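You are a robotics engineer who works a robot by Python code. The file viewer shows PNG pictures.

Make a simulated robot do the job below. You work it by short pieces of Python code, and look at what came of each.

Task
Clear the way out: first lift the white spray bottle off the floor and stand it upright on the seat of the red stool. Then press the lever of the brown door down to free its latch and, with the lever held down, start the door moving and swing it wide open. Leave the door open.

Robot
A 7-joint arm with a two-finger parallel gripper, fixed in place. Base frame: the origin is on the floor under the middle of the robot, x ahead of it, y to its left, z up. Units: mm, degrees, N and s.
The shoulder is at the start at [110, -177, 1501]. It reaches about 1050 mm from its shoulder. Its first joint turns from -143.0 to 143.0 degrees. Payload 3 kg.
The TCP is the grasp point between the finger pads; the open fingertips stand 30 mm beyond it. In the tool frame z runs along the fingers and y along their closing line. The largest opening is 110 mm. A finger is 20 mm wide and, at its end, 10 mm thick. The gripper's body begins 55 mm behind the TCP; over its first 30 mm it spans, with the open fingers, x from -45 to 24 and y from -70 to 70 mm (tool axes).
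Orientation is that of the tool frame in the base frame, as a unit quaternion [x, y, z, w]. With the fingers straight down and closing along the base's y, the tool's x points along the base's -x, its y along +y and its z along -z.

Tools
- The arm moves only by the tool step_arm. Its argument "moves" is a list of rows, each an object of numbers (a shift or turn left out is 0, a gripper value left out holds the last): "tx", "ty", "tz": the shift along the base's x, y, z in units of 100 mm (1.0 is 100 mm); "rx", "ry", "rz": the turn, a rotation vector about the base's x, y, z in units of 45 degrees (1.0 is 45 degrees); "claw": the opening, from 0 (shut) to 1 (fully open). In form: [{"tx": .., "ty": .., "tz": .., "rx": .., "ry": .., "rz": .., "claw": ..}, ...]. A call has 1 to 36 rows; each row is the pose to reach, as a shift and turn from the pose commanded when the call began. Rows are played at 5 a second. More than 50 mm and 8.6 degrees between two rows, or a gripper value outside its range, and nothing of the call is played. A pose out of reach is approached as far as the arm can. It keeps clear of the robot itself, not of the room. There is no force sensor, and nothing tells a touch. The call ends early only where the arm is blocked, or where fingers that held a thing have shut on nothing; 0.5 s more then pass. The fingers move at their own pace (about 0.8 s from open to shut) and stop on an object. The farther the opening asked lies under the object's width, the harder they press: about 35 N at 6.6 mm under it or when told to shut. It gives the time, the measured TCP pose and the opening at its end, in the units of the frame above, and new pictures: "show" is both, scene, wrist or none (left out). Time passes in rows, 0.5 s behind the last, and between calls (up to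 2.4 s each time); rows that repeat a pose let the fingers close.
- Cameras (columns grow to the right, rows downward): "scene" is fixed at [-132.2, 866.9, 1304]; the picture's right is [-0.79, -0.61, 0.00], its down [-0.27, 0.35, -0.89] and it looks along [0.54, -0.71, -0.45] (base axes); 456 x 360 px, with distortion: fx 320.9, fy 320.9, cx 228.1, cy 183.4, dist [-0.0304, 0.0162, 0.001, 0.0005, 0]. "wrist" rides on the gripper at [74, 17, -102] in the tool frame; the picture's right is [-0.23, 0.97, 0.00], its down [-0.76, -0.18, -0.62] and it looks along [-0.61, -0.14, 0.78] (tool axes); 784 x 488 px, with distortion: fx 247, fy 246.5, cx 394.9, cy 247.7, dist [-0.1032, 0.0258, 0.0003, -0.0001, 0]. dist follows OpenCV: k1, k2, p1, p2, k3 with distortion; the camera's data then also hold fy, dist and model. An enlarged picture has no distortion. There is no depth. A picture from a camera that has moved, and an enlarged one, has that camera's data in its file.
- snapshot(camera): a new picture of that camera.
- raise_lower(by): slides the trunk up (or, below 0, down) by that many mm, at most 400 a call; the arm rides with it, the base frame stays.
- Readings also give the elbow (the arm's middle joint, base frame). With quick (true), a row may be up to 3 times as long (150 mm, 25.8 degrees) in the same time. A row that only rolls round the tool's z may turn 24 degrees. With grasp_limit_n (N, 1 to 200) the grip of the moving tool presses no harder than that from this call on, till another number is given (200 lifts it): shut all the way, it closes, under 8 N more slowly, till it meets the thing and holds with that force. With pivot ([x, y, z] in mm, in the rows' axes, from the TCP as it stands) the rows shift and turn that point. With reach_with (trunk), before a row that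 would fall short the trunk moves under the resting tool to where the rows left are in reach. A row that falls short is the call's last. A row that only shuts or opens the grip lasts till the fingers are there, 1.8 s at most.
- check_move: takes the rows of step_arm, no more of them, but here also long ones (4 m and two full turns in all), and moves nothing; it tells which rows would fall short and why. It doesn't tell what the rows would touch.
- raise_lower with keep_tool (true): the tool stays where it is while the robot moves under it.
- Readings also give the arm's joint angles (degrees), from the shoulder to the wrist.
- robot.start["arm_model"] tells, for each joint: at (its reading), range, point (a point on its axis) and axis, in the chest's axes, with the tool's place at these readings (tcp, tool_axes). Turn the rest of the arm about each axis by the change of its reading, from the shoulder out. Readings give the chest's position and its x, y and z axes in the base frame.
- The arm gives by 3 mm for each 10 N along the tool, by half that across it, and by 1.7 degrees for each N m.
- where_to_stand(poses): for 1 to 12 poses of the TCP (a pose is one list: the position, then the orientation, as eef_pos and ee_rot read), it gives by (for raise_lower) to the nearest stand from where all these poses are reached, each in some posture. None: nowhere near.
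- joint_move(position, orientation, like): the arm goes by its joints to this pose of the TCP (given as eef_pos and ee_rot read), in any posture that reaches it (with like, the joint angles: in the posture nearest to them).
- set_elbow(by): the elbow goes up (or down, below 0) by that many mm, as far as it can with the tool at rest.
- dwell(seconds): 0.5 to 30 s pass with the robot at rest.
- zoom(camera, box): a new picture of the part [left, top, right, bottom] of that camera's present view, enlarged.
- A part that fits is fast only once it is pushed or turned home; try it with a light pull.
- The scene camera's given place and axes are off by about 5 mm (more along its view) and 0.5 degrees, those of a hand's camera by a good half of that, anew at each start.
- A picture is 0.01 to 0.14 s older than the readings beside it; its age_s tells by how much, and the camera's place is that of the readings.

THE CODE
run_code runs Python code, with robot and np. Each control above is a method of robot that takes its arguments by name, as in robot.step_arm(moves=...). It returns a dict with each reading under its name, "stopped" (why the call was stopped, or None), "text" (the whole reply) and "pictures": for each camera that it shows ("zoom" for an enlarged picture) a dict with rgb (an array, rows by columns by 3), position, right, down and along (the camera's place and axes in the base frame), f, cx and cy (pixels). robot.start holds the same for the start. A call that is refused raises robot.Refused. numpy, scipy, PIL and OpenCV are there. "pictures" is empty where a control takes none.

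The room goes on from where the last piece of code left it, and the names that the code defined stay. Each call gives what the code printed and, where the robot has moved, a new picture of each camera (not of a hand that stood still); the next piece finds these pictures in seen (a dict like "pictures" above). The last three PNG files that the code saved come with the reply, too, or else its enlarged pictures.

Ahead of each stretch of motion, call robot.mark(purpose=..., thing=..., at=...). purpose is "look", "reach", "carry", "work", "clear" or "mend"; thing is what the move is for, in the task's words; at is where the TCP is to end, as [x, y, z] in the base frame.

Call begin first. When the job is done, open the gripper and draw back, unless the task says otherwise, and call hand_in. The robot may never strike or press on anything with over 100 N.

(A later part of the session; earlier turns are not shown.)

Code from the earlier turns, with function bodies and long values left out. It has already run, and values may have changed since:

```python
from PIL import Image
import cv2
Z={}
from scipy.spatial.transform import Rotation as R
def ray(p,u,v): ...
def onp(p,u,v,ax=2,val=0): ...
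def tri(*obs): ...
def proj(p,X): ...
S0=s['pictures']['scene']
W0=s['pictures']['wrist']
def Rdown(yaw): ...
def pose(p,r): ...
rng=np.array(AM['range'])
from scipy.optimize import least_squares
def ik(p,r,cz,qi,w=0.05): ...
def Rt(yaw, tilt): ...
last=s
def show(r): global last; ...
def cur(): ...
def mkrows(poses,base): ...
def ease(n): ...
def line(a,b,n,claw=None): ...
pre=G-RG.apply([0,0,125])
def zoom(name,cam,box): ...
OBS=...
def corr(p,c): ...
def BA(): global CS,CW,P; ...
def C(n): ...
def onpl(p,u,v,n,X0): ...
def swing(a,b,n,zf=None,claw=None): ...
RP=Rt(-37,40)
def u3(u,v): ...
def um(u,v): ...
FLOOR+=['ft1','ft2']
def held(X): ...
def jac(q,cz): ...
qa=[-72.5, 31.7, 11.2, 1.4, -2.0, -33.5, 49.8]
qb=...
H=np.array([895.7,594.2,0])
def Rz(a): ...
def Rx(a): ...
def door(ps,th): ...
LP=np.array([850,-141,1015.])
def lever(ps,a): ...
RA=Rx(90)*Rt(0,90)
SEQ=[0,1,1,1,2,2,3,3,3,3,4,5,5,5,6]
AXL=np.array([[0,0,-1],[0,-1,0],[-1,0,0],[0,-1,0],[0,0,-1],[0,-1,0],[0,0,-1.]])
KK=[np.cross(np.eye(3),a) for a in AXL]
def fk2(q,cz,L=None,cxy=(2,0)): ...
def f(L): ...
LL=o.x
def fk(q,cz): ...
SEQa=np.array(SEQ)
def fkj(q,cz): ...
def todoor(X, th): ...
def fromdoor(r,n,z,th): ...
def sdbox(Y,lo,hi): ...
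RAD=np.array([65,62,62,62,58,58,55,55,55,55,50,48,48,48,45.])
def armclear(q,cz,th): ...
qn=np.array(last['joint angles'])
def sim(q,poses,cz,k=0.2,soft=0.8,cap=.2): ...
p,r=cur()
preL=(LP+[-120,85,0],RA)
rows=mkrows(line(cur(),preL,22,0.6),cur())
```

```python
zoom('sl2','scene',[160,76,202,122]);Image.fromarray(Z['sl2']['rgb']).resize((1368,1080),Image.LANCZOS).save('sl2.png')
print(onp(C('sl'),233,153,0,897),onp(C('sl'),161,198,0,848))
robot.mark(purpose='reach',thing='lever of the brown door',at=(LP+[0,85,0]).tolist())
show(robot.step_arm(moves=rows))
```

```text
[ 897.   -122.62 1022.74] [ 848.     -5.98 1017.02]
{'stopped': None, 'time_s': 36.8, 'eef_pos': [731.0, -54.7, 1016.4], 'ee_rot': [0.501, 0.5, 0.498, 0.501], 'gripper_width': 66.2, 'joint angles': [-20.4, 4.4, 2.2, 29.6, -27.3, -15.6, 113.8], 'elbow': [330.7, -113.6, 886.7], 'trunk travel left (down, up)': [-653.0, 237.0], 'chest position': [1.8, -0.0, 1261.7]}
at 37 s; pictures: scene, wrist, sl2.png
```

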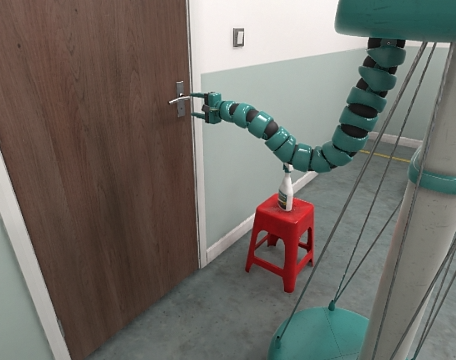

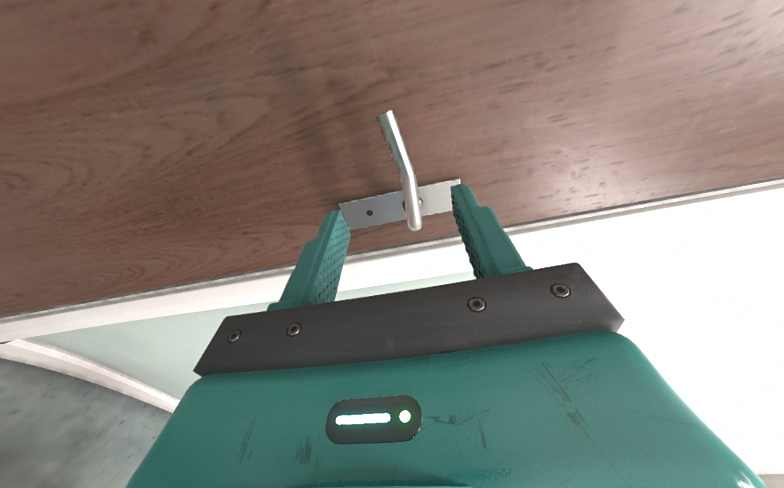

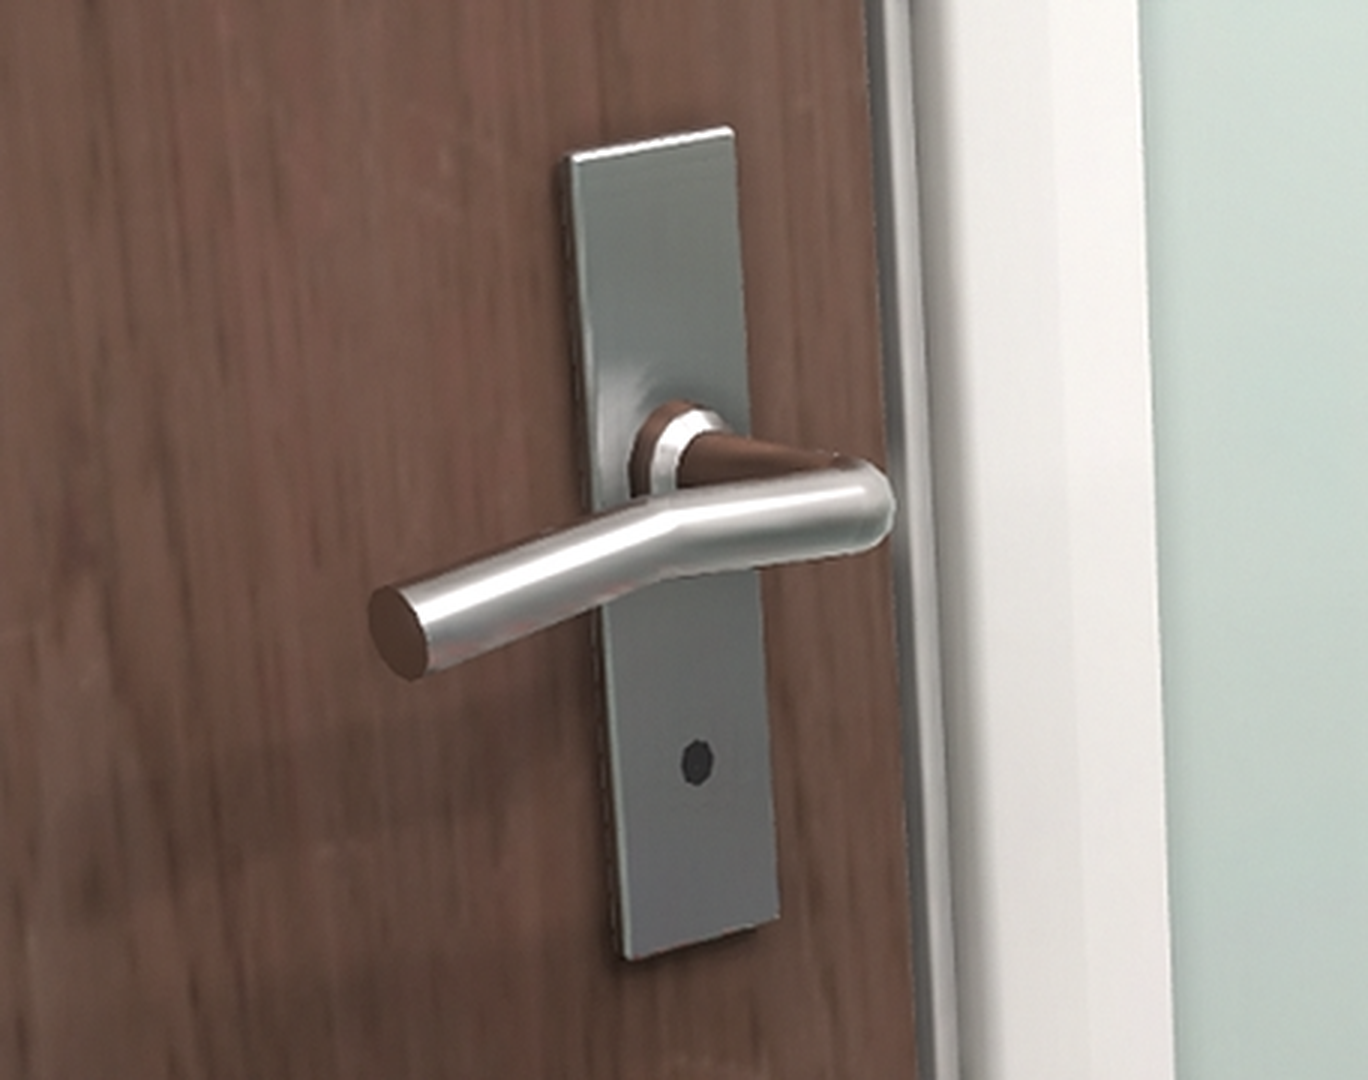

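```python
p=zoom('wl','wrist',[325,100,475,250]);Image.fromarray(p['rgb']).resize((1568,976),Image.LANCZOS).save('wl.png')
p=zoom('sl3','scene',[164,78,224,128]);Image.fromarray(p['rgb']).resize((1368,1080),Image.LANCZOS).save('sl3.png')
Z['wfull']=seen['wrist'];pose_pre=cur()
p=zoom('wl2','wrist',[200,90,620,380]);Image.fromarray(p['rgb']).resize((1568,976),Image.LANCZOS).save('wl2.png')
```

```text
at 37 s; pictures: wl.png, sl3.png, wl2.png
```

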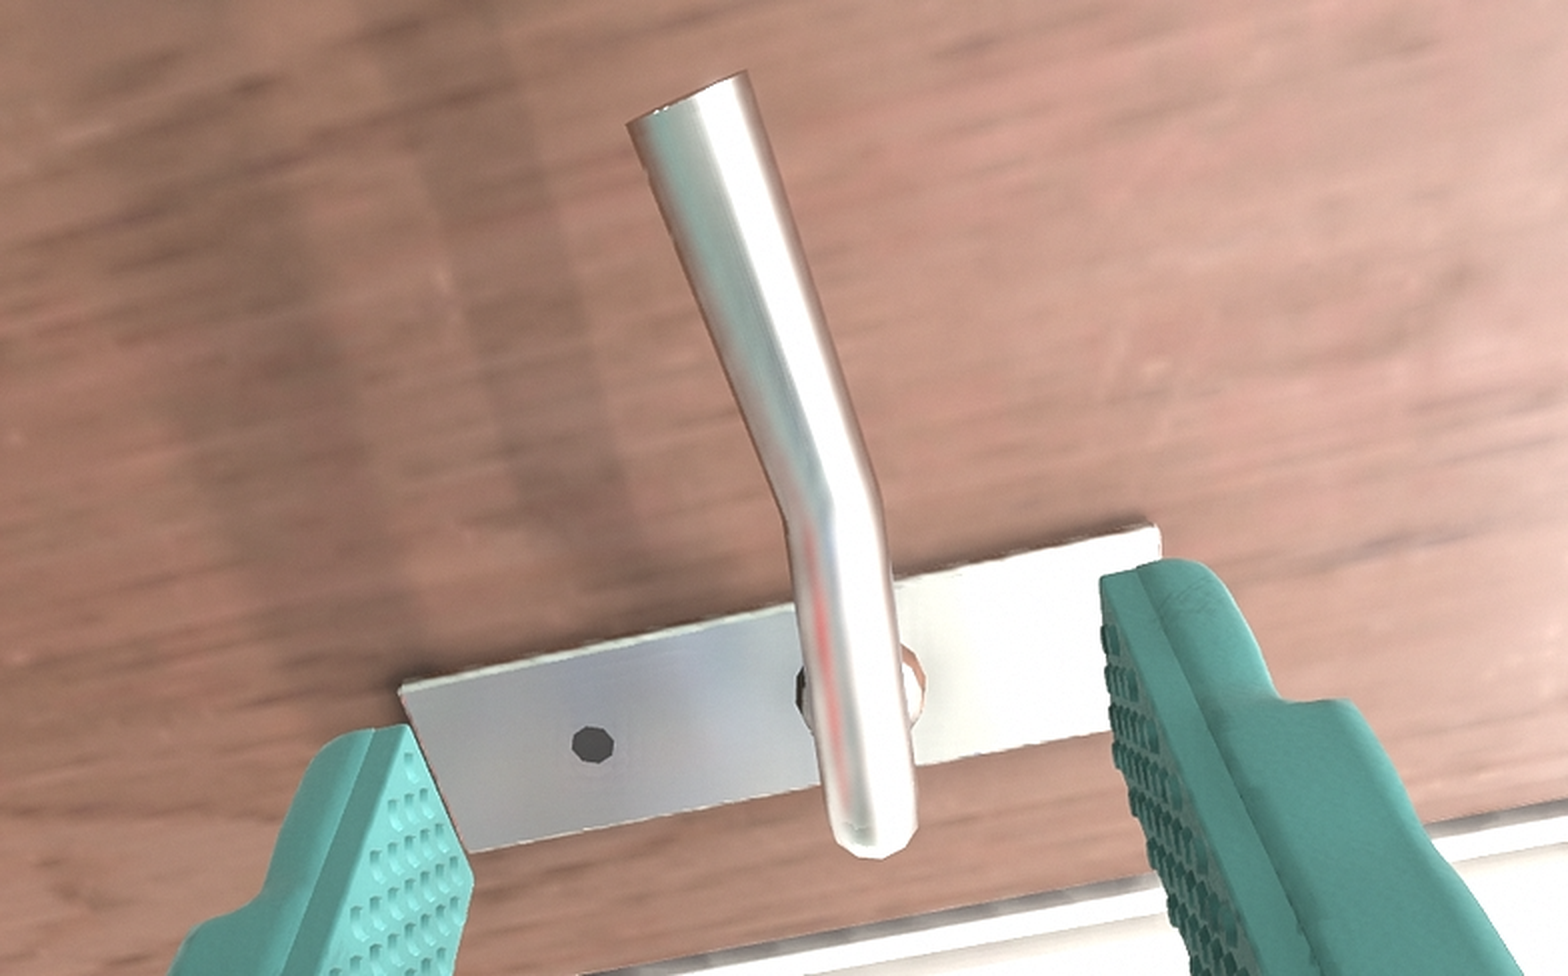

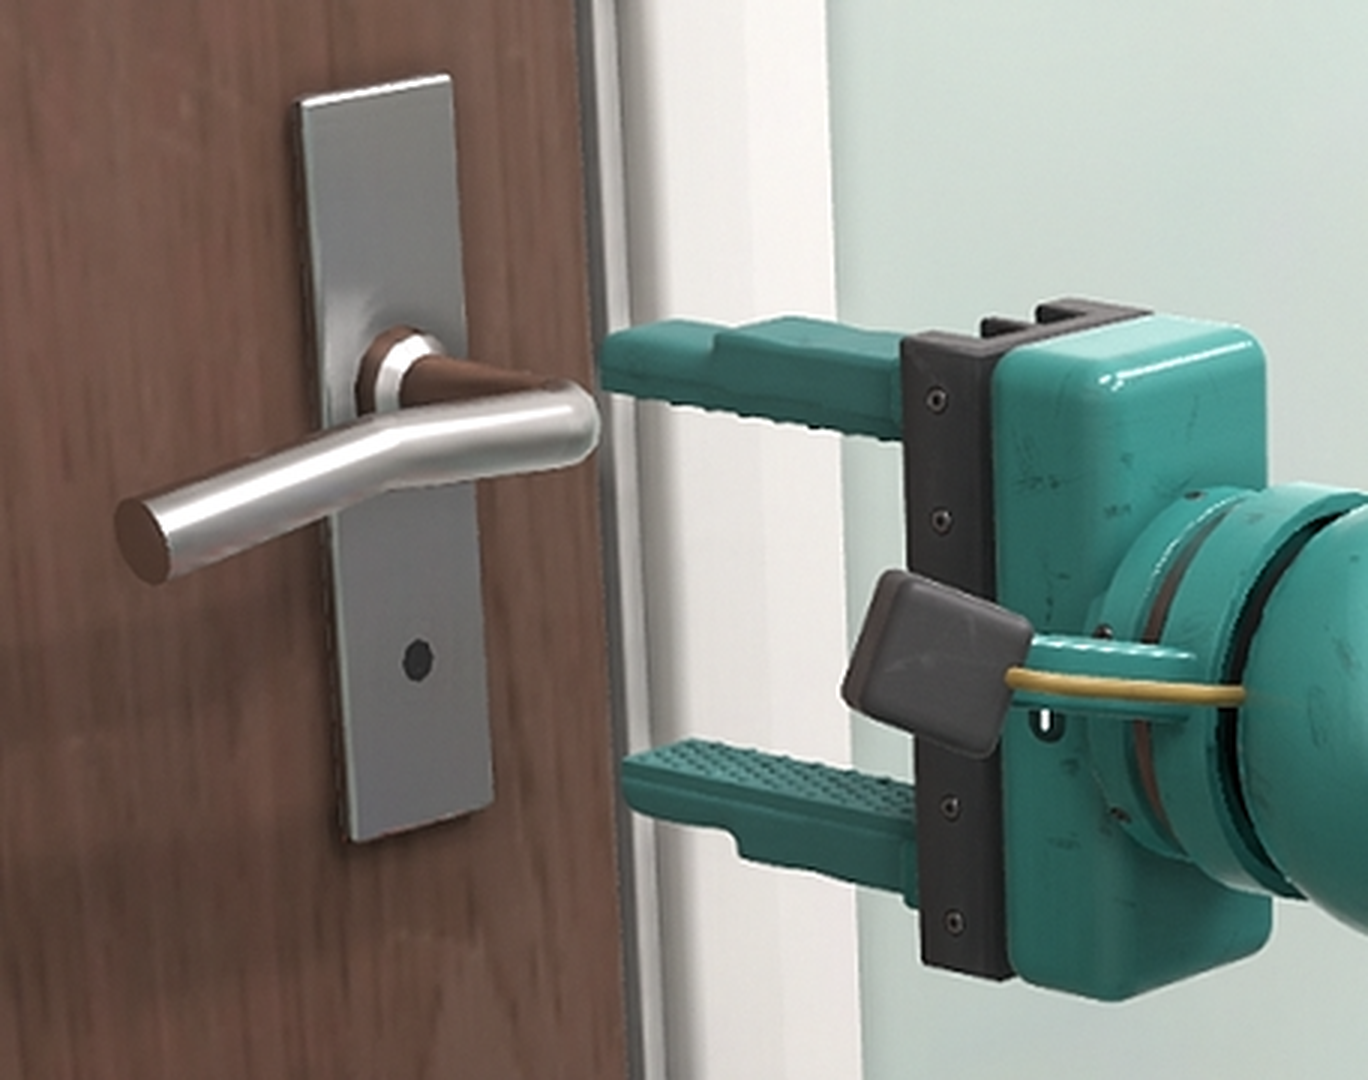

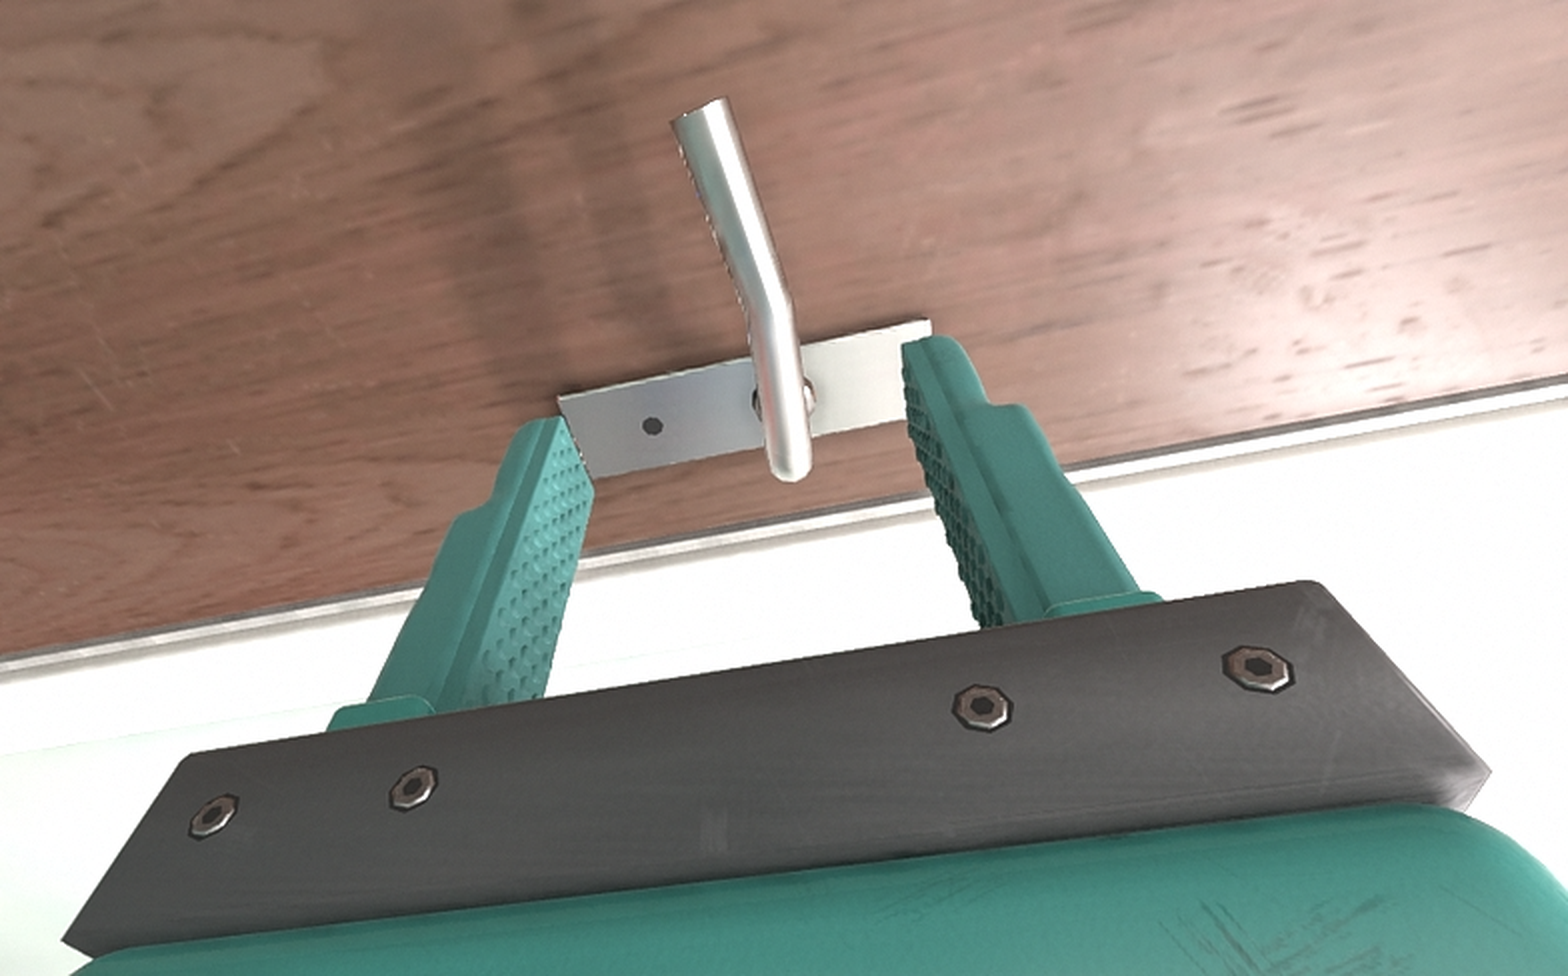

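```python
def u2(u,v): return ((u+.5)/2-.5,(v+.5)/2-.5)
OBS['key']=[('sl2',*u3(697,762)),('sl3',*u3(418,661)),('wl',*u2(592.5,745))]
OBS['pTL']=[('sl2',*u3(571,158)),('wl',*u2(1158,526))]
OBS['pBL']=[('sl2',*u3(627,960)),('wl',*u2(400,689))]
OBS['pBR']=[('sl2',*u3(779,917)),('wl',*u2(470,853))]
OBS['tip']=[('sl2',*u3(398,632)),('sl3',*u3(141,542)),('wl',*u2(686,97))]
OBS['bend']=[('sl2',*u3(672,536)),('wl',*u2(835,510))]
OBS['elb']=[('sl2',*u3(850,505)),('wl',*u2(873,818))]
OBS['fa']=[('sl3',*u3(623,762)),('wl',*u2(407,726))]
OBS['fb']=[('sl3',*u3(688,738)),('wl',*u2(473,882))]
OBS['fc']=[('sl3',*u3(603,386)),('wl',*u2(1101,577))]
OBS['sc1']=[('sl3',*u3(937,400)),('wl2',*u2(1259,669))]
OBS['sc2']=[('sl3',*u3(941,520)),('wl2',*u2(983,707))]
OBS['sc3']=[('sl3',*u3(950,806)),('wl2',*u2(413,788))]
OBS['sc4']=[('sl3',*u3(954,921)),('wl2',*u2(214,816))]
def tool(v,ps=None):
    ps=ps or pose_pre;return ps[0]+ps[1].apply(v)
PRI={'fa':(tool([9.5,-33.3,30]),1.2),'fb':(tool([-9.5,-33.3,30]),1.2),'fc':(tool([9.5,33.3,30]),1.2)}
def BA(extra=None):
    global CS,CW,P
    names=list(OBS)
    x0=np.r_[CS,CW,np.concatenate([PRI[k][0] if k in PRI else tri(*[(C(n),u,v) for n,u,v in OBS[k]])[0] for k in names])]
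    def f(x):
        cs,cw=x[:6],x[6:12];res=list(cs/np.array([4,4,7,.4,.4,.4]))+list(cw/np.array([2,2,3,.25,.25,.25]))
        X=dict(zip(names,x[12:].reshape(-1,3)));cc={}
        for k in names:
            for n,u,v in OBS[k]:
                if n not in cc: cc[n]=corr(Z[n],cs if n[0]=='s' else cw)
                p=cc[n];D=np.linalg.norm(X[k]-p['position'])
                sig=1.0 if n[0]=='s' else np.hypot(1.0,p['f']*np.hypot(0.001,0.3/D))
                res+=list((proj(p,X[k])[0]-[u,v])/sig)
            if k in FLOOR: res.append(X[k][2]/1.5)
            if k in PRI: res+=list((X[k]-PRI[k][0])/PRI[k][1])
        res+=list((X['ht']-X['hb'])[:2])+list((X['pTL']-X['pBL'])[:2]*2)+[(X['pBL']-X['pBR'])[0]*2,(X['pBL']-X['key'])[0],(X['elb']-X['key'])[1]]
        return np.array(res)
    o=least_squares(f,x0,loss='soft_l1',f_scale=2,x_scale='jac',max_nfev=60);CS,CW=o.x[:6],o.x[6:12];P=dict(zip(names,o.x[12:].reshape(-1,3)))
    sd=np.sqrt(np.diag(np.linalg.inv(o.jac.T@o.jac)))
    print('cost',o.cost,len(o.fun),CS,CW)
    for i,k in enumerate(names): print(k,P[k],sd[12+3*i:15+3*i])
BA()
print('door bottom',[onp(C('wb3'),u,v,2,z) for u,v in ((5,127),(300,149),(570,170)) for z in (8,)],[onp(C('wb'),u,v,2,8) for u,v in ((70,486),(783,323))])
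print('edge',onp(C('wl'),*u2(600,971),0,901),onp(C('wl'),*u2(1560,803),0,901),onp(C('sl2'),*u3(866,20),0,901),onp(C('sl2'),*u3(917,1070),0,901))
```

```text
cost 15.950330017126152 164 [-2.47  1.18 -4.37 -0.08 -0.07 -0.3 ] [-0.95 -2.25 -3.06 -0.1  -0.2  -0.09]
gf [795.08 263.29 271.85] [1.24 0.79 0.95]
gb [734.6  239.06 267.72] [1.23 0.73 1.08]
ht [895.1  591.69 293.95] [1.03 1.26 1.04]
hb [894.78 592.3  204.64] [1.06 1.29 1.19]
hole [ 528.47 -496.55  418.85] [1.72 3.44 2.21]
new [712.49 251.21  44.19] [2.09 1.52 3.2 ]
f1 [900.13 593.33   0.79] [1.5  1.71 1.32]
f2 [885.36 653.25   0.26] [1.42 1.78 1.26]
ft1 [ 648.52 -344.39   -0.04] [1.77 2.17 1.45]
ft2 [ 411.48 -344.06    0.24] [1.59 2.16 1.43]
cb1 [ 625.48 -353.27   79.49] [2.62 4.54 4.78]
cb2 [ 435.64 -350.81   83.09] [1.83 3.78 3.89]
key [ 897.79 -127.98  964.86] [1.86 1.38 0.81]
pTL [ 898.08 -106.4  1079.57] [1.7  1.18 0.83]
pBL [ 897.95 -106.65  931.19] [1.71 1.19 0.84]
pBR [ 897.96 -147.72  931.25] [1.78 1.41 0.87]
tip [ 850.21  -12.08 1016.14] [1.27 0.88 0.73]
bend [ 835.69  -64.65 1025.43] [1.85 1.23 0.82]
elb [ 853.09 -127.97 1019.65] [2.03 1.54 0.81]
fa [760.26 -45.7  982.13] [0.97 0.79 0.68]
fb [760.73 -65.12 982.28] [0.96 0.86 0.68]
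fc [ 760.48  -45.29 1050.74] [0.94 0.77 0.72]
sc1 [ 665.52  -30.2  1062.67] [1.07 1.12 0.8 ]
sc2 [ 665.56  -30.37 1042.1 ] [1.49 1.72 0.74]
sc3 [665.55 -30.86 991.68] [1.47 1.79 1.24]
sc4 [665.65 -31.19 970.81] [1.1  1.24 1.1 ]
door bottom [array([903.12, -59.55,   8.  ]), array([902.14, 215.49,   8.  ]), array([902.17, 580.26,   8.  ])] [array([902.83, -44.15,   8.  ]), array([900.01, 449.98,   8.  ])]
edge [ 901.   -187.66  948.32] [ 901.   -188.47 1159.2 ] [ 901.   -186.99 1094.17] [ 901.   -186.9   891.55]
at 37 s; pictures: none, as the robot has not moved
```

```python
H=np.array([895.0,592.0,0]);LP=np.array([850,-128,1019.8])
mid=onp(C('wl'),*u2(765,320),0,846);print(mid,onp(C('wl'),*u2(861,688),0,895))
GL=(np.array([855,-38,1020.0]),Rx(-8.5)*RA)
robot.mark(purpose='reach',thing='lever of the brown door',at=GL[0].tolist())
cmd=preL
ps=line(cmd,GL,7,0.5)+[GL+(0.5,),GL+(0.0,)]
show(robot.step_arm(moves=mkrows(ps,cmd)));cmd=GL
def dev():
    p,r=cur();print('dev',p-cmd[0],np.degrees((r*cmd[1].inv()).as_rotvec()))
dev()
zoom('sl4','scene',[155,72,215,128]);zoom('wl4','wrist',[280,120,520,320]);
```

```text
[ 846.    -39.99 1020.23] [ 895.   -125.59 1020.51]
{'stopped': None, 'time_s': 39.5, 'eef_pos': [855.1, -38.0, 1019.5], 'ee_rot': [0.465, 0.533, 0.459, 0.537], 'gripper_width': 15.5, 'joint angles': [-18.7, 11.6, 2.0, 20.7, -32.4, -10.9, 113.1], 'elbow': [429.3, -85.9, 931.3], 'trunk travel left (down, up)': [-653.0, 237.0], 'chest position': [2.1, -1.2, 1261.3]}
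dev [ 0.1  0.  -0.5] [ 0.12  0.07 -0.58]
at 40 s; pictures: scene, wrist, sl4.png, wl4.png
```

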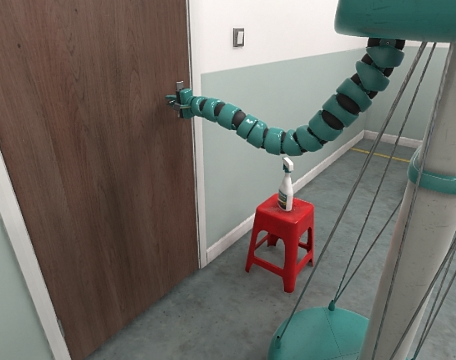

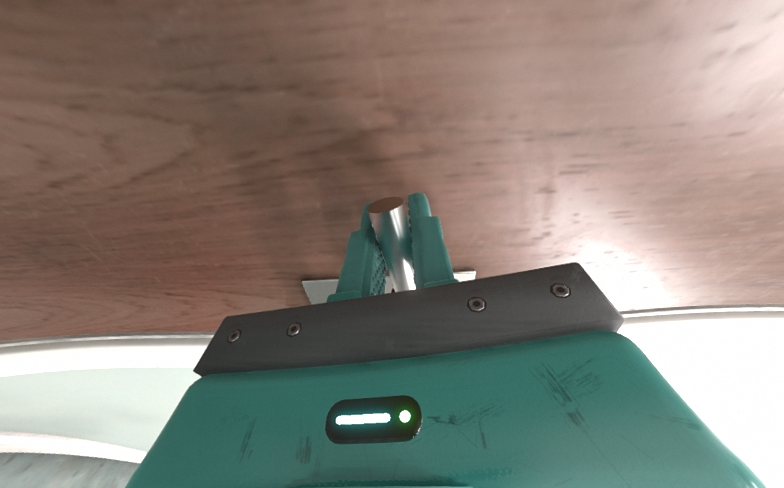

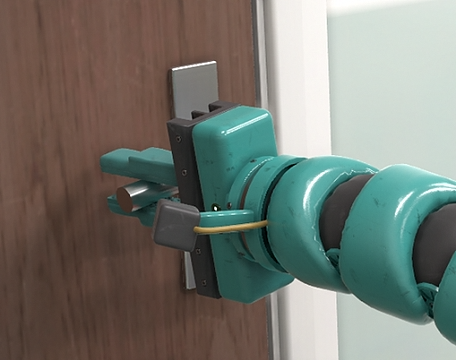

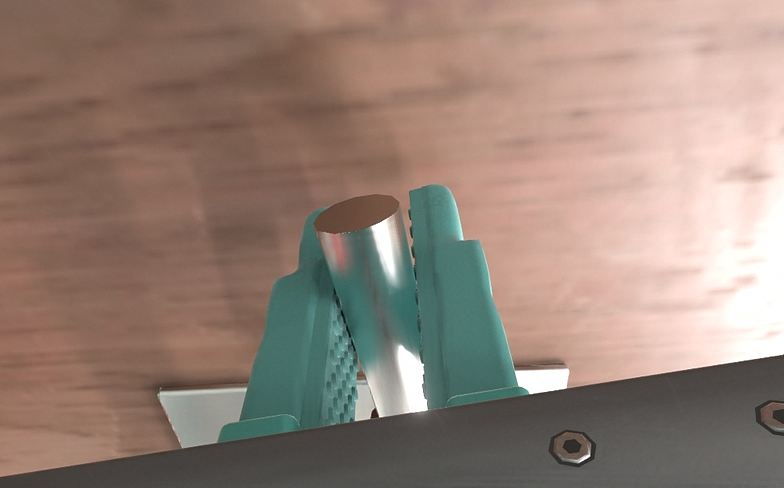

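```python
LP=np.array([850,-127.3,1020.0])
tg=lever(GL,32)
robot.mark(purpose='work',thing='lever of the brown door',at=tg[0].tolist())
ps=[lever(GL,32*u) for u in ease(8)]
show(robot.step_arm(moves=mkrows(ps,cmd)));cmd=tg;dev()
p,r=cur();print(np.degrees(np.arctan2(*(p-LP)[[2,1]])),np.linalg.norm((p-LP)[1:]))
zoom('sl5','scene',[155,76,215,132]);zoom('wl5','wrist',[280,120,520,320]);
```

```text
{'stopped': None, 'time_s': 41.4, 'eef_pos': [855.3, -50.6, 973.5], 'ee_rot': [0.298, 0.64, 0.299, 0.643], 'gripper_width': 15.5, 'joint angles': [-27.7, 10.5, 11.0, 18.8, -34.4, -9.2, 100.3], 'elbow': [421.9, -115.9, 918.9], 'trunk travel left (down, up)': [-653.0, 237.0], 'chest position': [3.0, -0.9, 1260.1]}
dev [0.3  0.97 0.82] [ 0.41 -0.25 -0.03]
-31.22667986976294 89.69470441447476
at 41 s; pictures: scene, wrist, sl5.png, wl5.png
```

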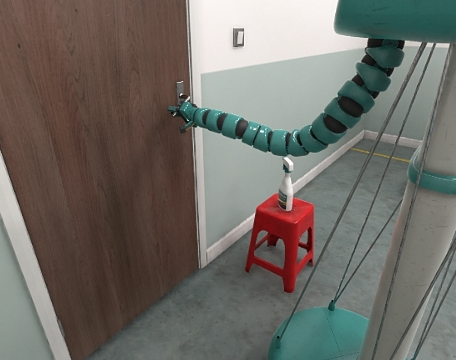

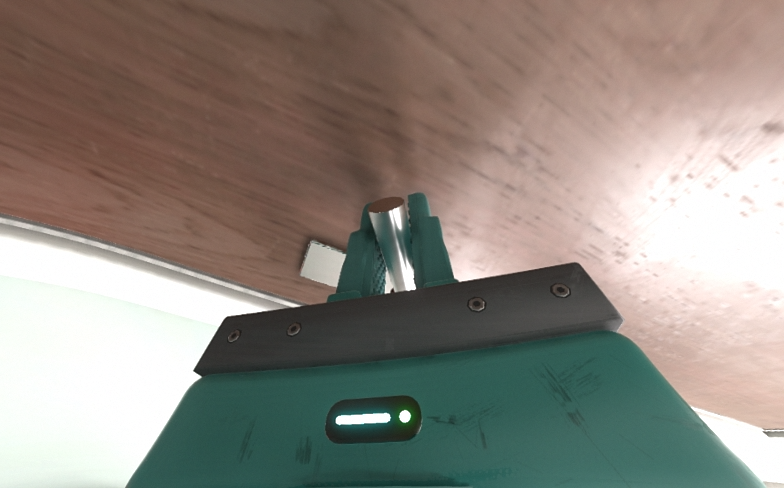

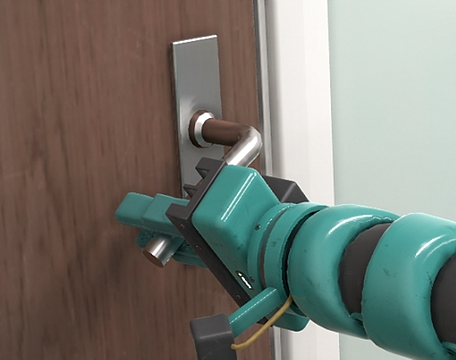

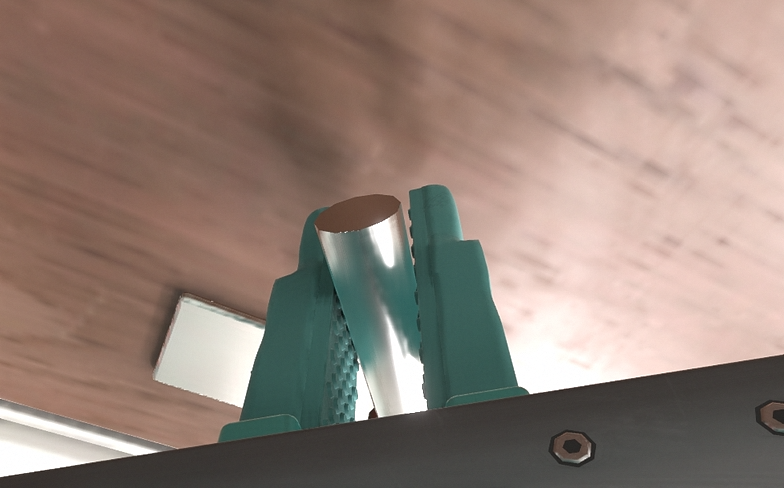

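```python
tg=lever(GL,39)
robot.mark(purpose='work',thing='lever of the brown door',at=tg[0].tolist())
ps=[lever(GL,a) for a in (34.5,37,39)]
show(robot.step_arm(moves=mkrows(ps,cmd)));cmd=tg;dev()
p,r=cur();print(np.degrees(np.arctan2(*(p-LP)[[2,1]])),np.linalg.norm((p-LP)[1:]))
zoom('wl6','wrist',[280,120,520,320]);
```

```text
{'stopped': None, 'time_s': 42.5, 'eef_pos': [855.9, -57.3, 963.6], 'ee_rot': [0.255, 0.657, 0.258, 0.661], 'gripper_width': 15.5, 'joint angles': [-29.3, 10.2, 12.7, 18.2, -35.3, -8.6, 97.1], 'elbow': [421.0, -123.2, 912.3], 'trunk travel left (down, up)': [-653.0, 237.0], 'chest position': [2.7, -0.8, 1260.2]}
dev [ 0.9  0.6 -0.2] [ 0.03 -0.39  0.11]
-38.85888938312319 89.89415998828844
at 42 s; pictures: scene, wrist, wl6.png
```

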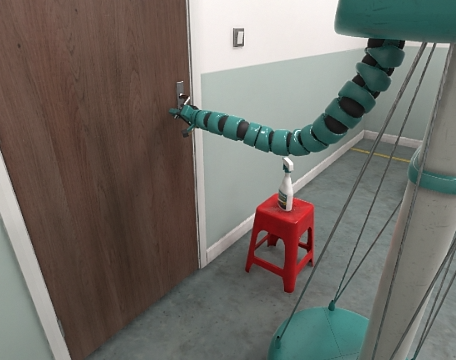

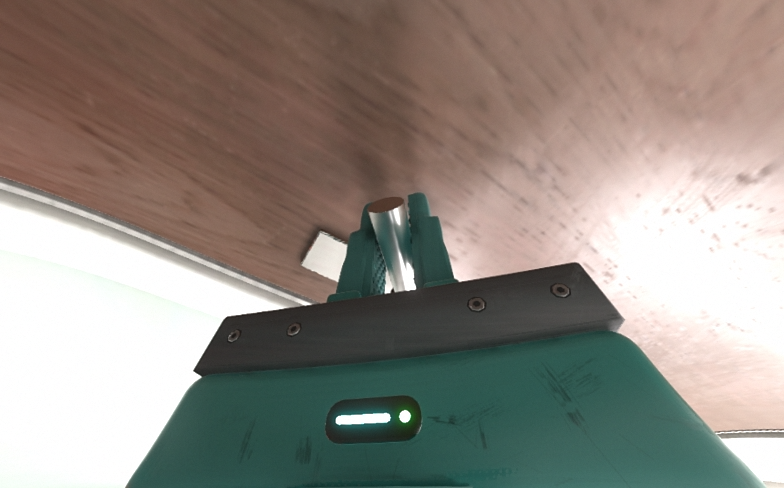

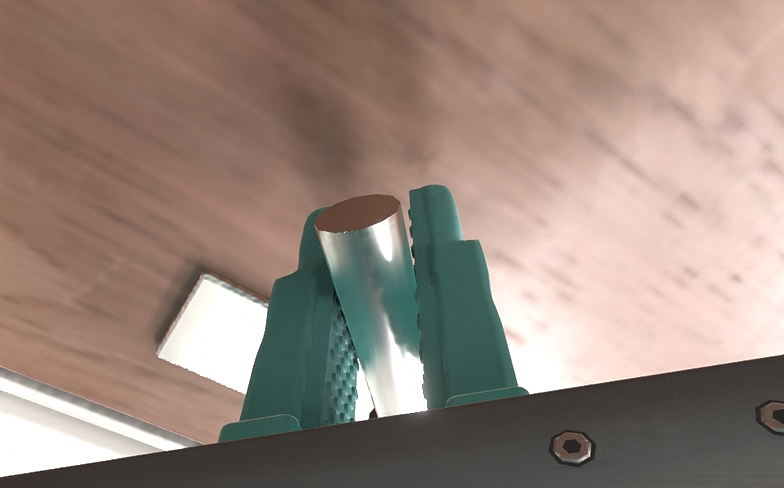

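```python
print(proj(C('wl4'),[P['pBL'],P['pTL']]),'seen (158,390),(568,369)')
print(proj(C('wl5'),[P['pBL'],P['pBR']]),'seen (183,294),(153,378)')
print(proj(C('wl6'),[P['pBL'],P['pBR']]),'seen (203,274),(156,356)')
qn=np.array(last['joint angles']);cz=last['chest position'][2]
for name,af in (('hold',lambda th:42),('late',lambda th:42*np.clip((30-th)/12,0,1)),('early',lambda th:42*np.clip((20-th)/10,0,1))):
    ths=np.arange(0,35,2.);o=sim(qn,[door(lever(GL,af(t)),t) for t in ths],cz)
    print(name)
    for i in (5,10,12,14,15,17): print('    ',ths[i],o[i][0].round(0),np.round(armclear(o[i][0],cz,ths[i])),round(o[i][1],1),fk(o[i][0],cz)[2][9].round())
```

```text
[[156.67 393.06]
 [564.79 369.41]] seen (158,390),(568,369)
[[185.57 296.42]
 [155.44 377.91]] seen (183,294),(153,378)
[[206.12 273.97]
 [157.81 355.09]] seen (203,274),(156,356)
hold
     10.0 [-36.   5.  11.  25. -47. -18.  99.] [137. 144.] 0.0 [ 341. -114.  878.]
     20.0 [-52.   2.  11.  28. -62. -27. 102.] [137. 144.] 0.0 [281. -76. 866.]
     24.0 [-61.   2.  11.  28. -67. -31. 103.] [137. 144.] 0.0 [264. -54. 865.]
     28.0 [-69.   2.  10.  27. -74. -34. 103.] [137. 142.] 0.0 [244. -24. 864.]
     30.0 [-73.   3.   9.  27. -78. -36. 103.] [137. 139.] 0.0 [233.  -6. 864.]
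     34.0 [-78.   5.   7.  25. -85. -38. 104.] [137. 127.] 0.0 [208.  31. 867.]
late
     10.0 [-36.   5.  11.  25. -47. -18.  99.] [137. 144.] 0.0 [ 341. -114.  878.]
     20.0 [-52.   3.  10.  28. -63. -27. 107.] [137. 144.] 0.0 [283. -64. 869.]
     24.0 [-60.   4.   9.  28. -71. -30. 119.] [137. 141.] 0.0 [267. -24. 876.]
     28.0 [-67.   5.   8.  27. -78. -33. 130.] [137. 134.] 0.0 [251.  16. 886.]
     30.0 [-70.   6.   7.  27. -82. -34. 136.] [137. 129.] 0.0 [242.  36. 893.]
     34.0 [-76.   7.   6.  25. -89. -36. 137.] [137. 116.] 0.0 [219.  70. 898.]
early
     10.0 [-36.   5.  11.  25. -47. -18.  99.] [137. 144.] 0.0 [ 341. -114.  878.]
     20.0 [-49.   5.   4.  29. -70. -26. 131.] [137. 143.] 0.0 [284. -17. 889.]
     24.0 [-57.   5.   5.  29. -76. -29. 133.] [137. 140.] 0.0 [265.   2. 889.]
     28.0 [-65.   5.   5.  28. -82. -32. 135.] [137. 133.] 0.0 [246.  26. 890.]
     30.0 [-68.   6.   5.  27. -85. -33. 136.] [137. 128.] 0.0 [236.  41. 892.]
     34.0 [-74.   7.   4.  25. -92. -36. 137.] [137. 115.] 0.0 [214.  73. 897.]
at 42 s; pictures: none, as the robot has not moved
```

```python
tg=door(lever(GL,42),1.0)
robot.mark(purpose='work',thing='brown door',at=tg[0].tolist())
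ps=[lever(GL,41),lever(GL,42)]+[door(lever(GL,42),t) for t in (0.15,0.4,0.7,1.0)]
show(robot.step_arm(moves=mkrows(ps,cmd)));cmd=tg;dev()
zoom('wl7','wrist',[280,120,520,320]);zoom('sl7','scene',[155,76,215,132]);
```

```text
{'stopped': None, 'time_s': 44.2, 'eef_pos': [844.6, -58.1, 961.8], 'ee_rot': [0.251, 0.659, 0.241, 0.666], 'gripper_width': 15.6, 'joint angles': [-29.6, 9.5, 12.7, 19.2, -36.1, -9.7, 96.2], 'elbow': [413.1, -126.2, 909.0], 'trunk travel left (down, up)': [-653.0, 237.0], 'chest position': [2.8, -0.6, 1260.1]}
dev [0.99 2.04 1.55] [ 1.24 -0.27  0.05]
at 44 s; pictures: scene, wrist, wl7.png, sl7.png
```

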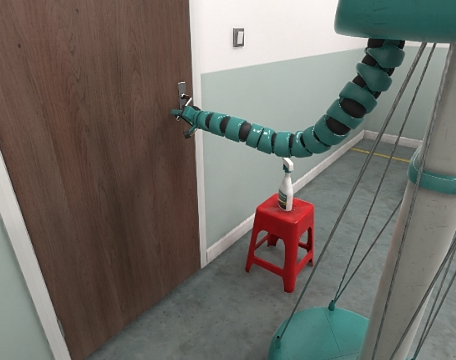

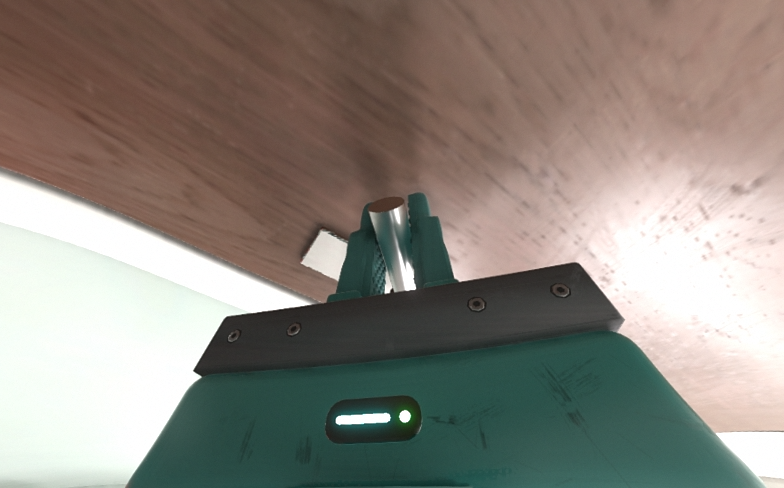

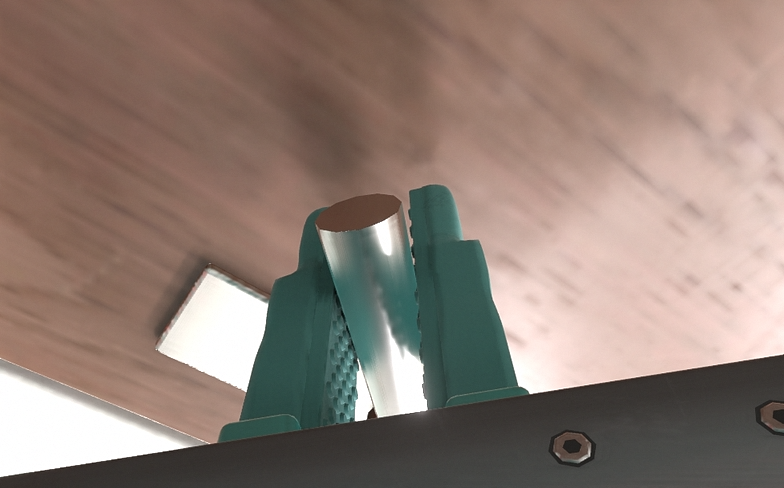

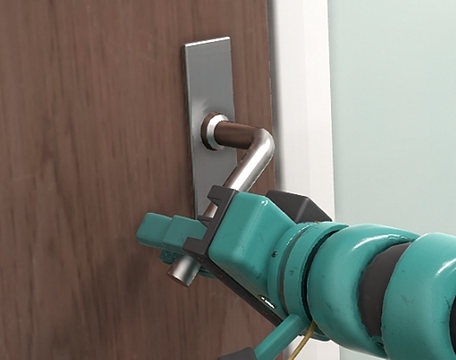

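```python
Z['s0']=S0;Z['w0']=W0;Z['snow']=seen['scene']
def axdist(p,u,v):
    o,d=ray(p,u,v);t=-(o[:2]@d[:2])/(d[:2]@d[:2]);X=o+t*d;return np.linalg.norm(X[:2]).round(),X.round()
for uv in ((1080,1075),(1160,760),(1228,520),(1275,420),(1365,100)): print(uv,axdist(C('s0'),*u3(*uv)))
print('anchor1',tri((C('s0'),*u3(835,1012)),(C('w0'),*u2(566,28))))
print('anchor2',tri((C('s0'),*u3(997,903)),(C('w0'),*u2(358,8))))
zoom('scol','scene',[260,0,456,360]);Image.fromarray(Z['scol']['rgb']).resize((1368,1080),Image.LANCZOS).save('scol.png')
zoom('scol2','scene',[330,0,456,120]);Image.fromarray(Z['scol2']['rgb']).resize((1368,1080),Image.LANCZOS).save('scol2.png')
```

```text
(1080, 1075) (np.float64(59.0), array([-59.,  -5., 236.]))
(1160, 760) (np.float64(48.0), array([-48.,  -5., 704.]))
(1228, 520) (np.float64(48.0), array([-48.,  -5., 963.]))
(1275, 420) (np.float64(61.0), array([ -61.,   -5., 1056.]))
(1365, 100) (np.float64(60.0), array([ -60.,   -5., 1292.]))
anchor1 (array([212.39, 107.34, 250.37]), [1.1, 1.1])
anchor2 (array([ 117.78, -183.91,  255.18]), [0.8, 0.8])
at 44 s; pictures: scol.png, scol2.png
```

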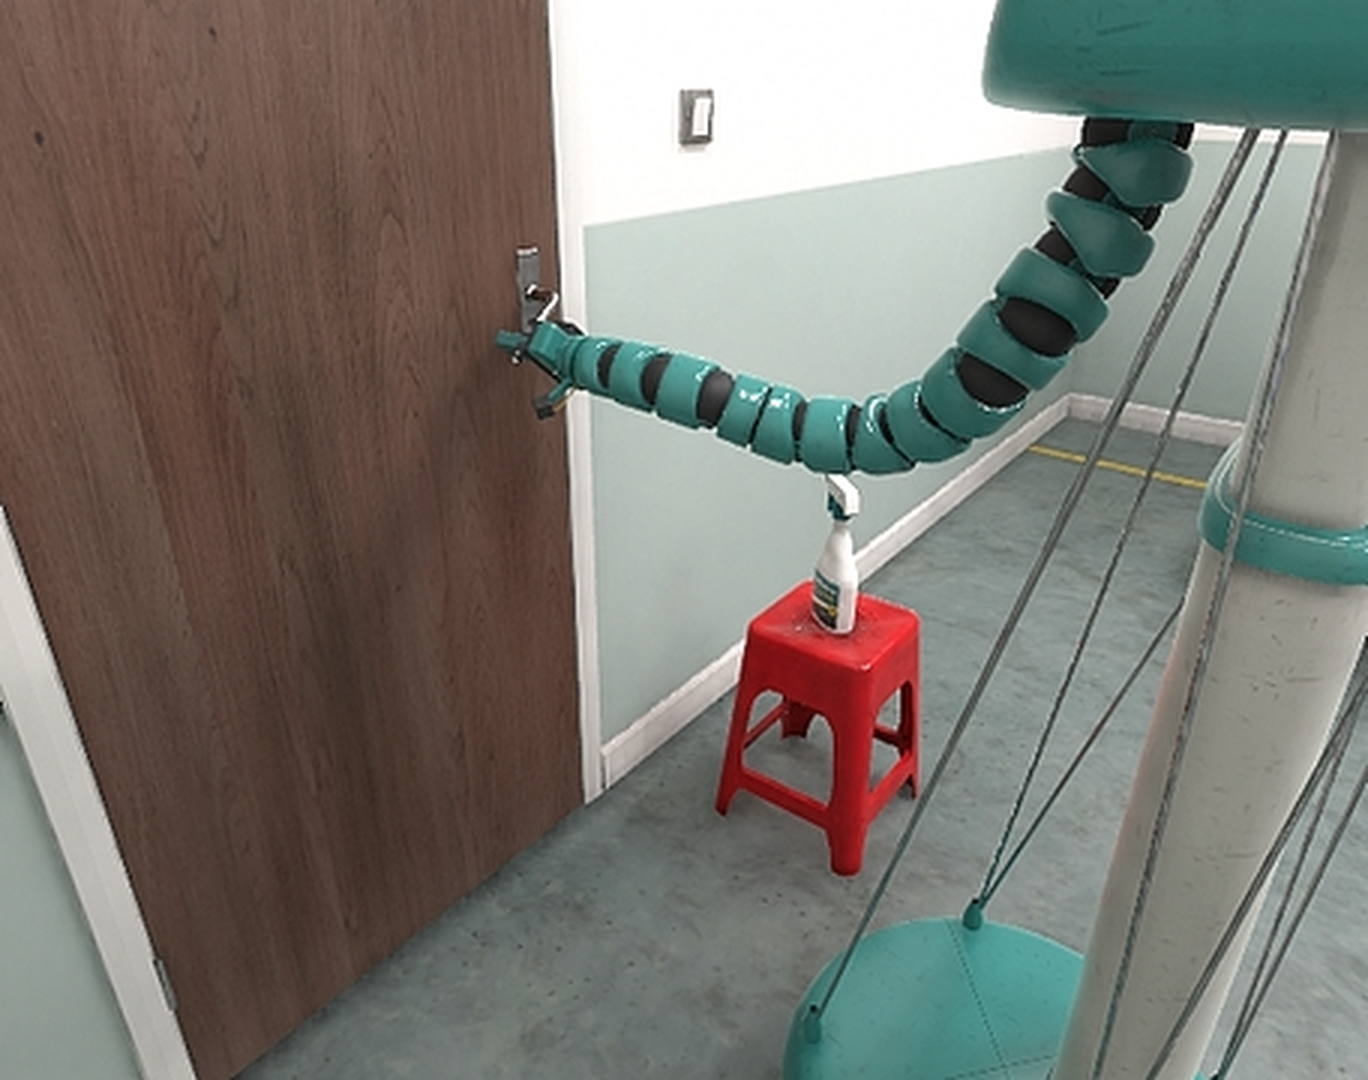

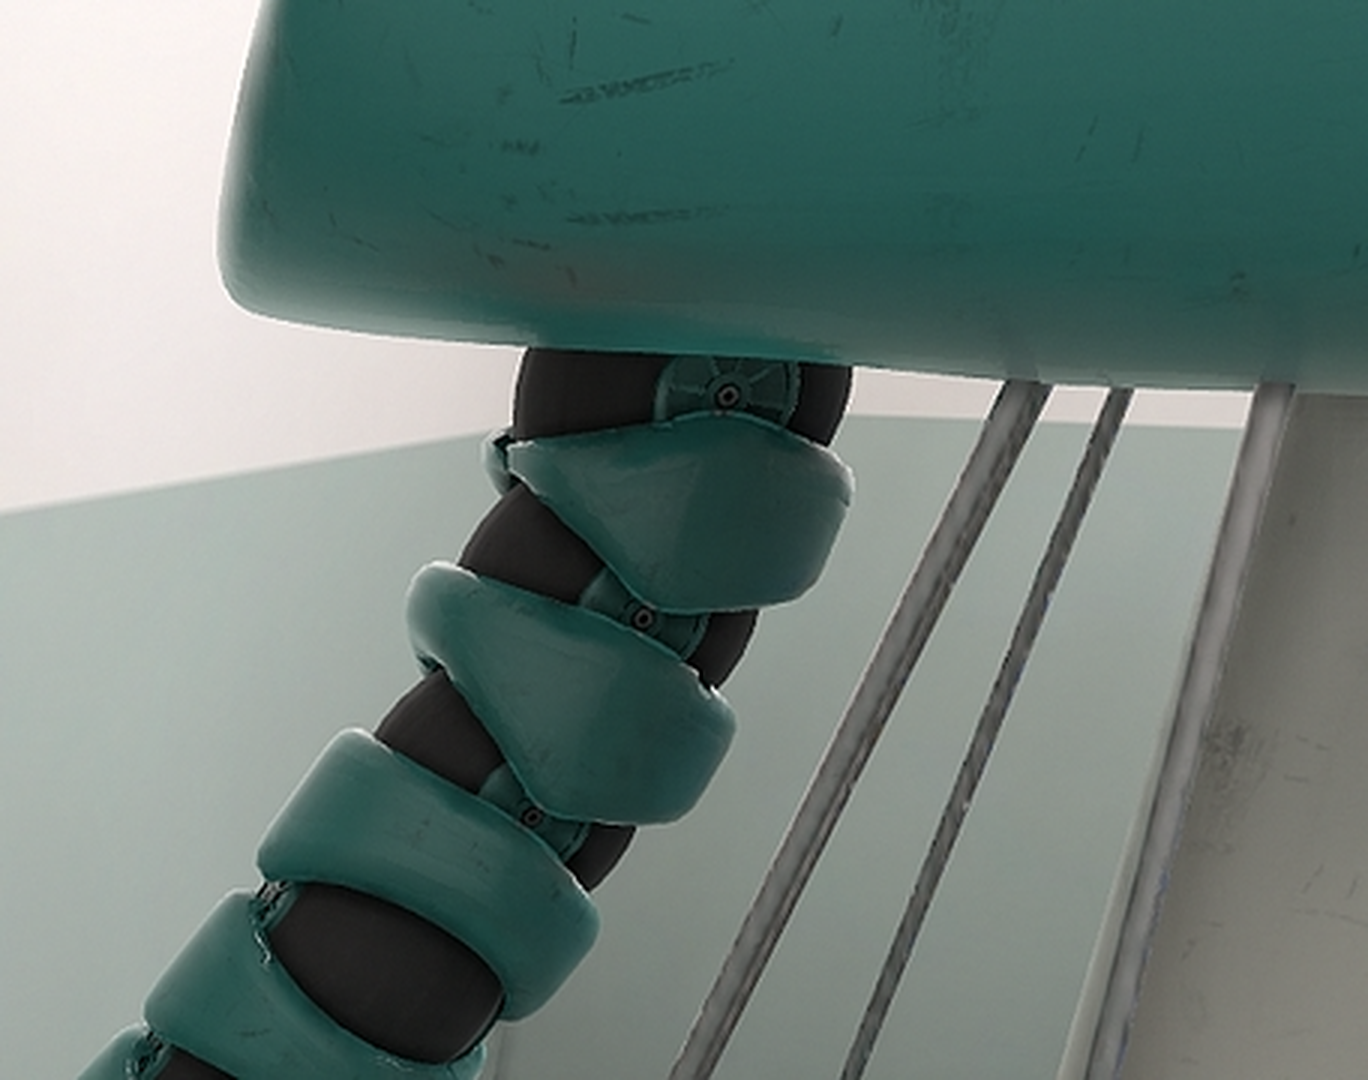

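```python
for uv in ((312,222),(307,238),(305,255),(310,270),(330,288),(360,302),(400,312),(450,314)):
    X=onp(C('s0'),*uv,2,715);print(uv,X.round(),np.linalg.norm((X-H)[:2]).round())
for uv in ((269,355),(275,330),(290,314)):
    X=onp(C('s0'),*uv,2,150);print('base',X.round(),np.linalg.norm((X-H)[:2]).round())
RAD=np.array([55,54,54,54,52,52,48,46,44,43,42,40,40,38,38.])
def handpts(w):
    # x,y,z,radius in the tool frame
    a=[[0,s*(w/2+5),z,10] for s in (-1,1) for z in (20,0,-20,-45)]
    a+=[[x,y,z,18] for x in (-27,8) for y in (-52,0,52) for z in (-72,-100)]
    a+=[[80,18,-110,22],[50,12,-135,14],[-55,0,-110,28],[0,0,-130,40]]
    return np.array(a,float)
def body(q,cz,w):
    p,Rm,J,pts=fkj(q,cz);h=handpts(w)
    mids=(pts[1:]+pts[:-1])/2
    return np.r_[pts,mids,p+h[:,:3]@Rm.T],np.r_[RAD,RAD[1:],h[:,3]],p,Rm
def segd(X,a,b):
    a=np.array(a,float);d=np.array(b)-a;t=np.clip((X-a)@d/(d@d),0,1);return np.linalg.norm(X-a-t[:,None]*d,axis=1)
def selfd(X,cz):
    return np.min([np.linalg.norm(X[:,:2]-[-130,0],axis=1)-82,segd(X,[212,107,250],[-15,80,cz])-3,segd(X,[212,107,250],[-15,-40,cz])-3,segd(X,[118,-184,255],[-30,-60,cz])-3],0)
def doord(X,th):
    Y=todoor(X,th);return sdbox(Y,[0,-47,0],[781,-6,2100]),sdbox(Y,[600,-6,1005],[730,62,1035]),sdbox(Y,[600,-115,1005],[730,-47,1035])
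q=np.array(last['joint angles']);x=np.r_[q,1260,0]
for amax in (0.01,30):
  x=np.r_[q,1260,0]
  for th in range(5,86,5):
    tp,tr=door(lever(GL,40),th)
    def f(x):
        X,rr,p,Rm=body(x[:7],x[7],16);T=(tr*R.from_euler('y',x[8],degrees=True)).as_matrix()
        return np.r_[p-tp,cv2.Rodrigues(T@Rm.T)[0][:,0]*300,np.maximum(0,30-(doord(X,th)[0]-rr))[:29],np.maximum(0,25-(selfd(X,x[7])-rr))[2:],0.01*(x-xp)]
    xp=x.copy();o=least_squares(f,x,bounds=(np.r_[rng[:,0],700,-amax],np.r_[rng[:,1],1495,amax]));x=o.x
    if th>=30: print(amax,th,x.round(),np.linalg.norm(o.fun).round(1))
```

```text
(312, 222) [190.  -8. 715.] 925.0
(307, 238) [165.  85. 715.] 889.0
(305, 255) [134. 163. 715.] 874.0
(310, 270) [ 96. 212. 715.] 885.0
(330, 288) [ 28. 242. 715.] 935.0
(360, 302) [-47. 242. 715.] 1004.0
(400, 312) [-129.  216.  715.] 1091.0
(450, 314) [-222.  152.  715.] 1201.0
base [233. 128. 150.] 808.0
base [273.  14. 150.] 849.0
base [ 262. -100.  150.] 937.0
0.01 30 [ -62.    4.   -3.   27.  -97.  -30.  101. 1242.    0.] 0.2
0.01 35 [ -68.    6.   -5.   25. -106.  -33.  104. 1241.    0.] 0.1
0.01 40 [ -77.    9.   -2.   22. -107.  -38.  102. 1216.    0.] 0.3
0.01 45 [ -80.   15.   -3.   21. -119.  -39.   86. 1072.   -0.] 1.5
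0.01 50 [ -91.   30.    5.   12. -123.  -39.   77.  794.   -0.] 2.9
0.01 55 [ -95.   32.    6.    8. -126.  -39.   80.  756.   -0.] 46.6
0.01 60 [ -96.   32.    5.    7. -129.  -39.   81.  756.   -0.] 95.3
0.01 65 [ -96.   32.    4.    6. -132.  -39.   81.  755.   -0.] 144.9
0.01 70 [ -96.   32.    4.    5. -134.  -39.   82.  756.   -0.] 196.1
0.01 75 [ -97.   32.    2.    3. -135.  -39.   83.  765.   -0.] 254.1
0.01 80 [ -95.   33.   -2.    4. -146.  -39.   68.  718.   -0.] 318.0
0.01 85 [ -95.   32.    1.    3. -145.  -39.   70.  728.   -0.] 357.0
30 30 [ -63.    3.   -2.   29.  -85.  -30.   97. 1279.   11.] 0.1
30 35 [ -70.    4.   -5.   28.  -91.  -32.   98. 1279.   15.] 0.1
30 40 [ -81.    6.    0.   24.  -90.  -38.  110. 1303.   12.] 0.3
30 45 [ -89.    5.    3.   23.  -67.  -39.  129. 1425.   30.] 1.3
30 50 [ -99.    9.    7.   15.  -51.  -39.  152. 1495.   30.] 2.7
30 55 [ -85.   16.   -4.    6.  -60.  -38.  168. 1494.   29.] 0.3
30 60 [ -93.   22.    1.    1.  -51.  -39.  172. 1410.   30.] 0.9
30 65 [-101.   33.    6.   -7.  -53.  -39.  172. 1223.   30.] 21.4
30 70 [-101.   33.    5.   -6.  -51.  -39.  172. 1216.   30.] 73.1
30 75 [-100.   33.    4.   -4.  -50.  -39.  172. 1209.   30.] 126.8
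30 80 [ -98.   33.    1.   -2.  -49.  -39.  172. 1192.   30.] 196.2
30 85 [-102.   34.    2.   -4.  -49.  -39.  172. 1188.   30.] 256.2
at 44 s; pictures: none, as the robot has not moved
```

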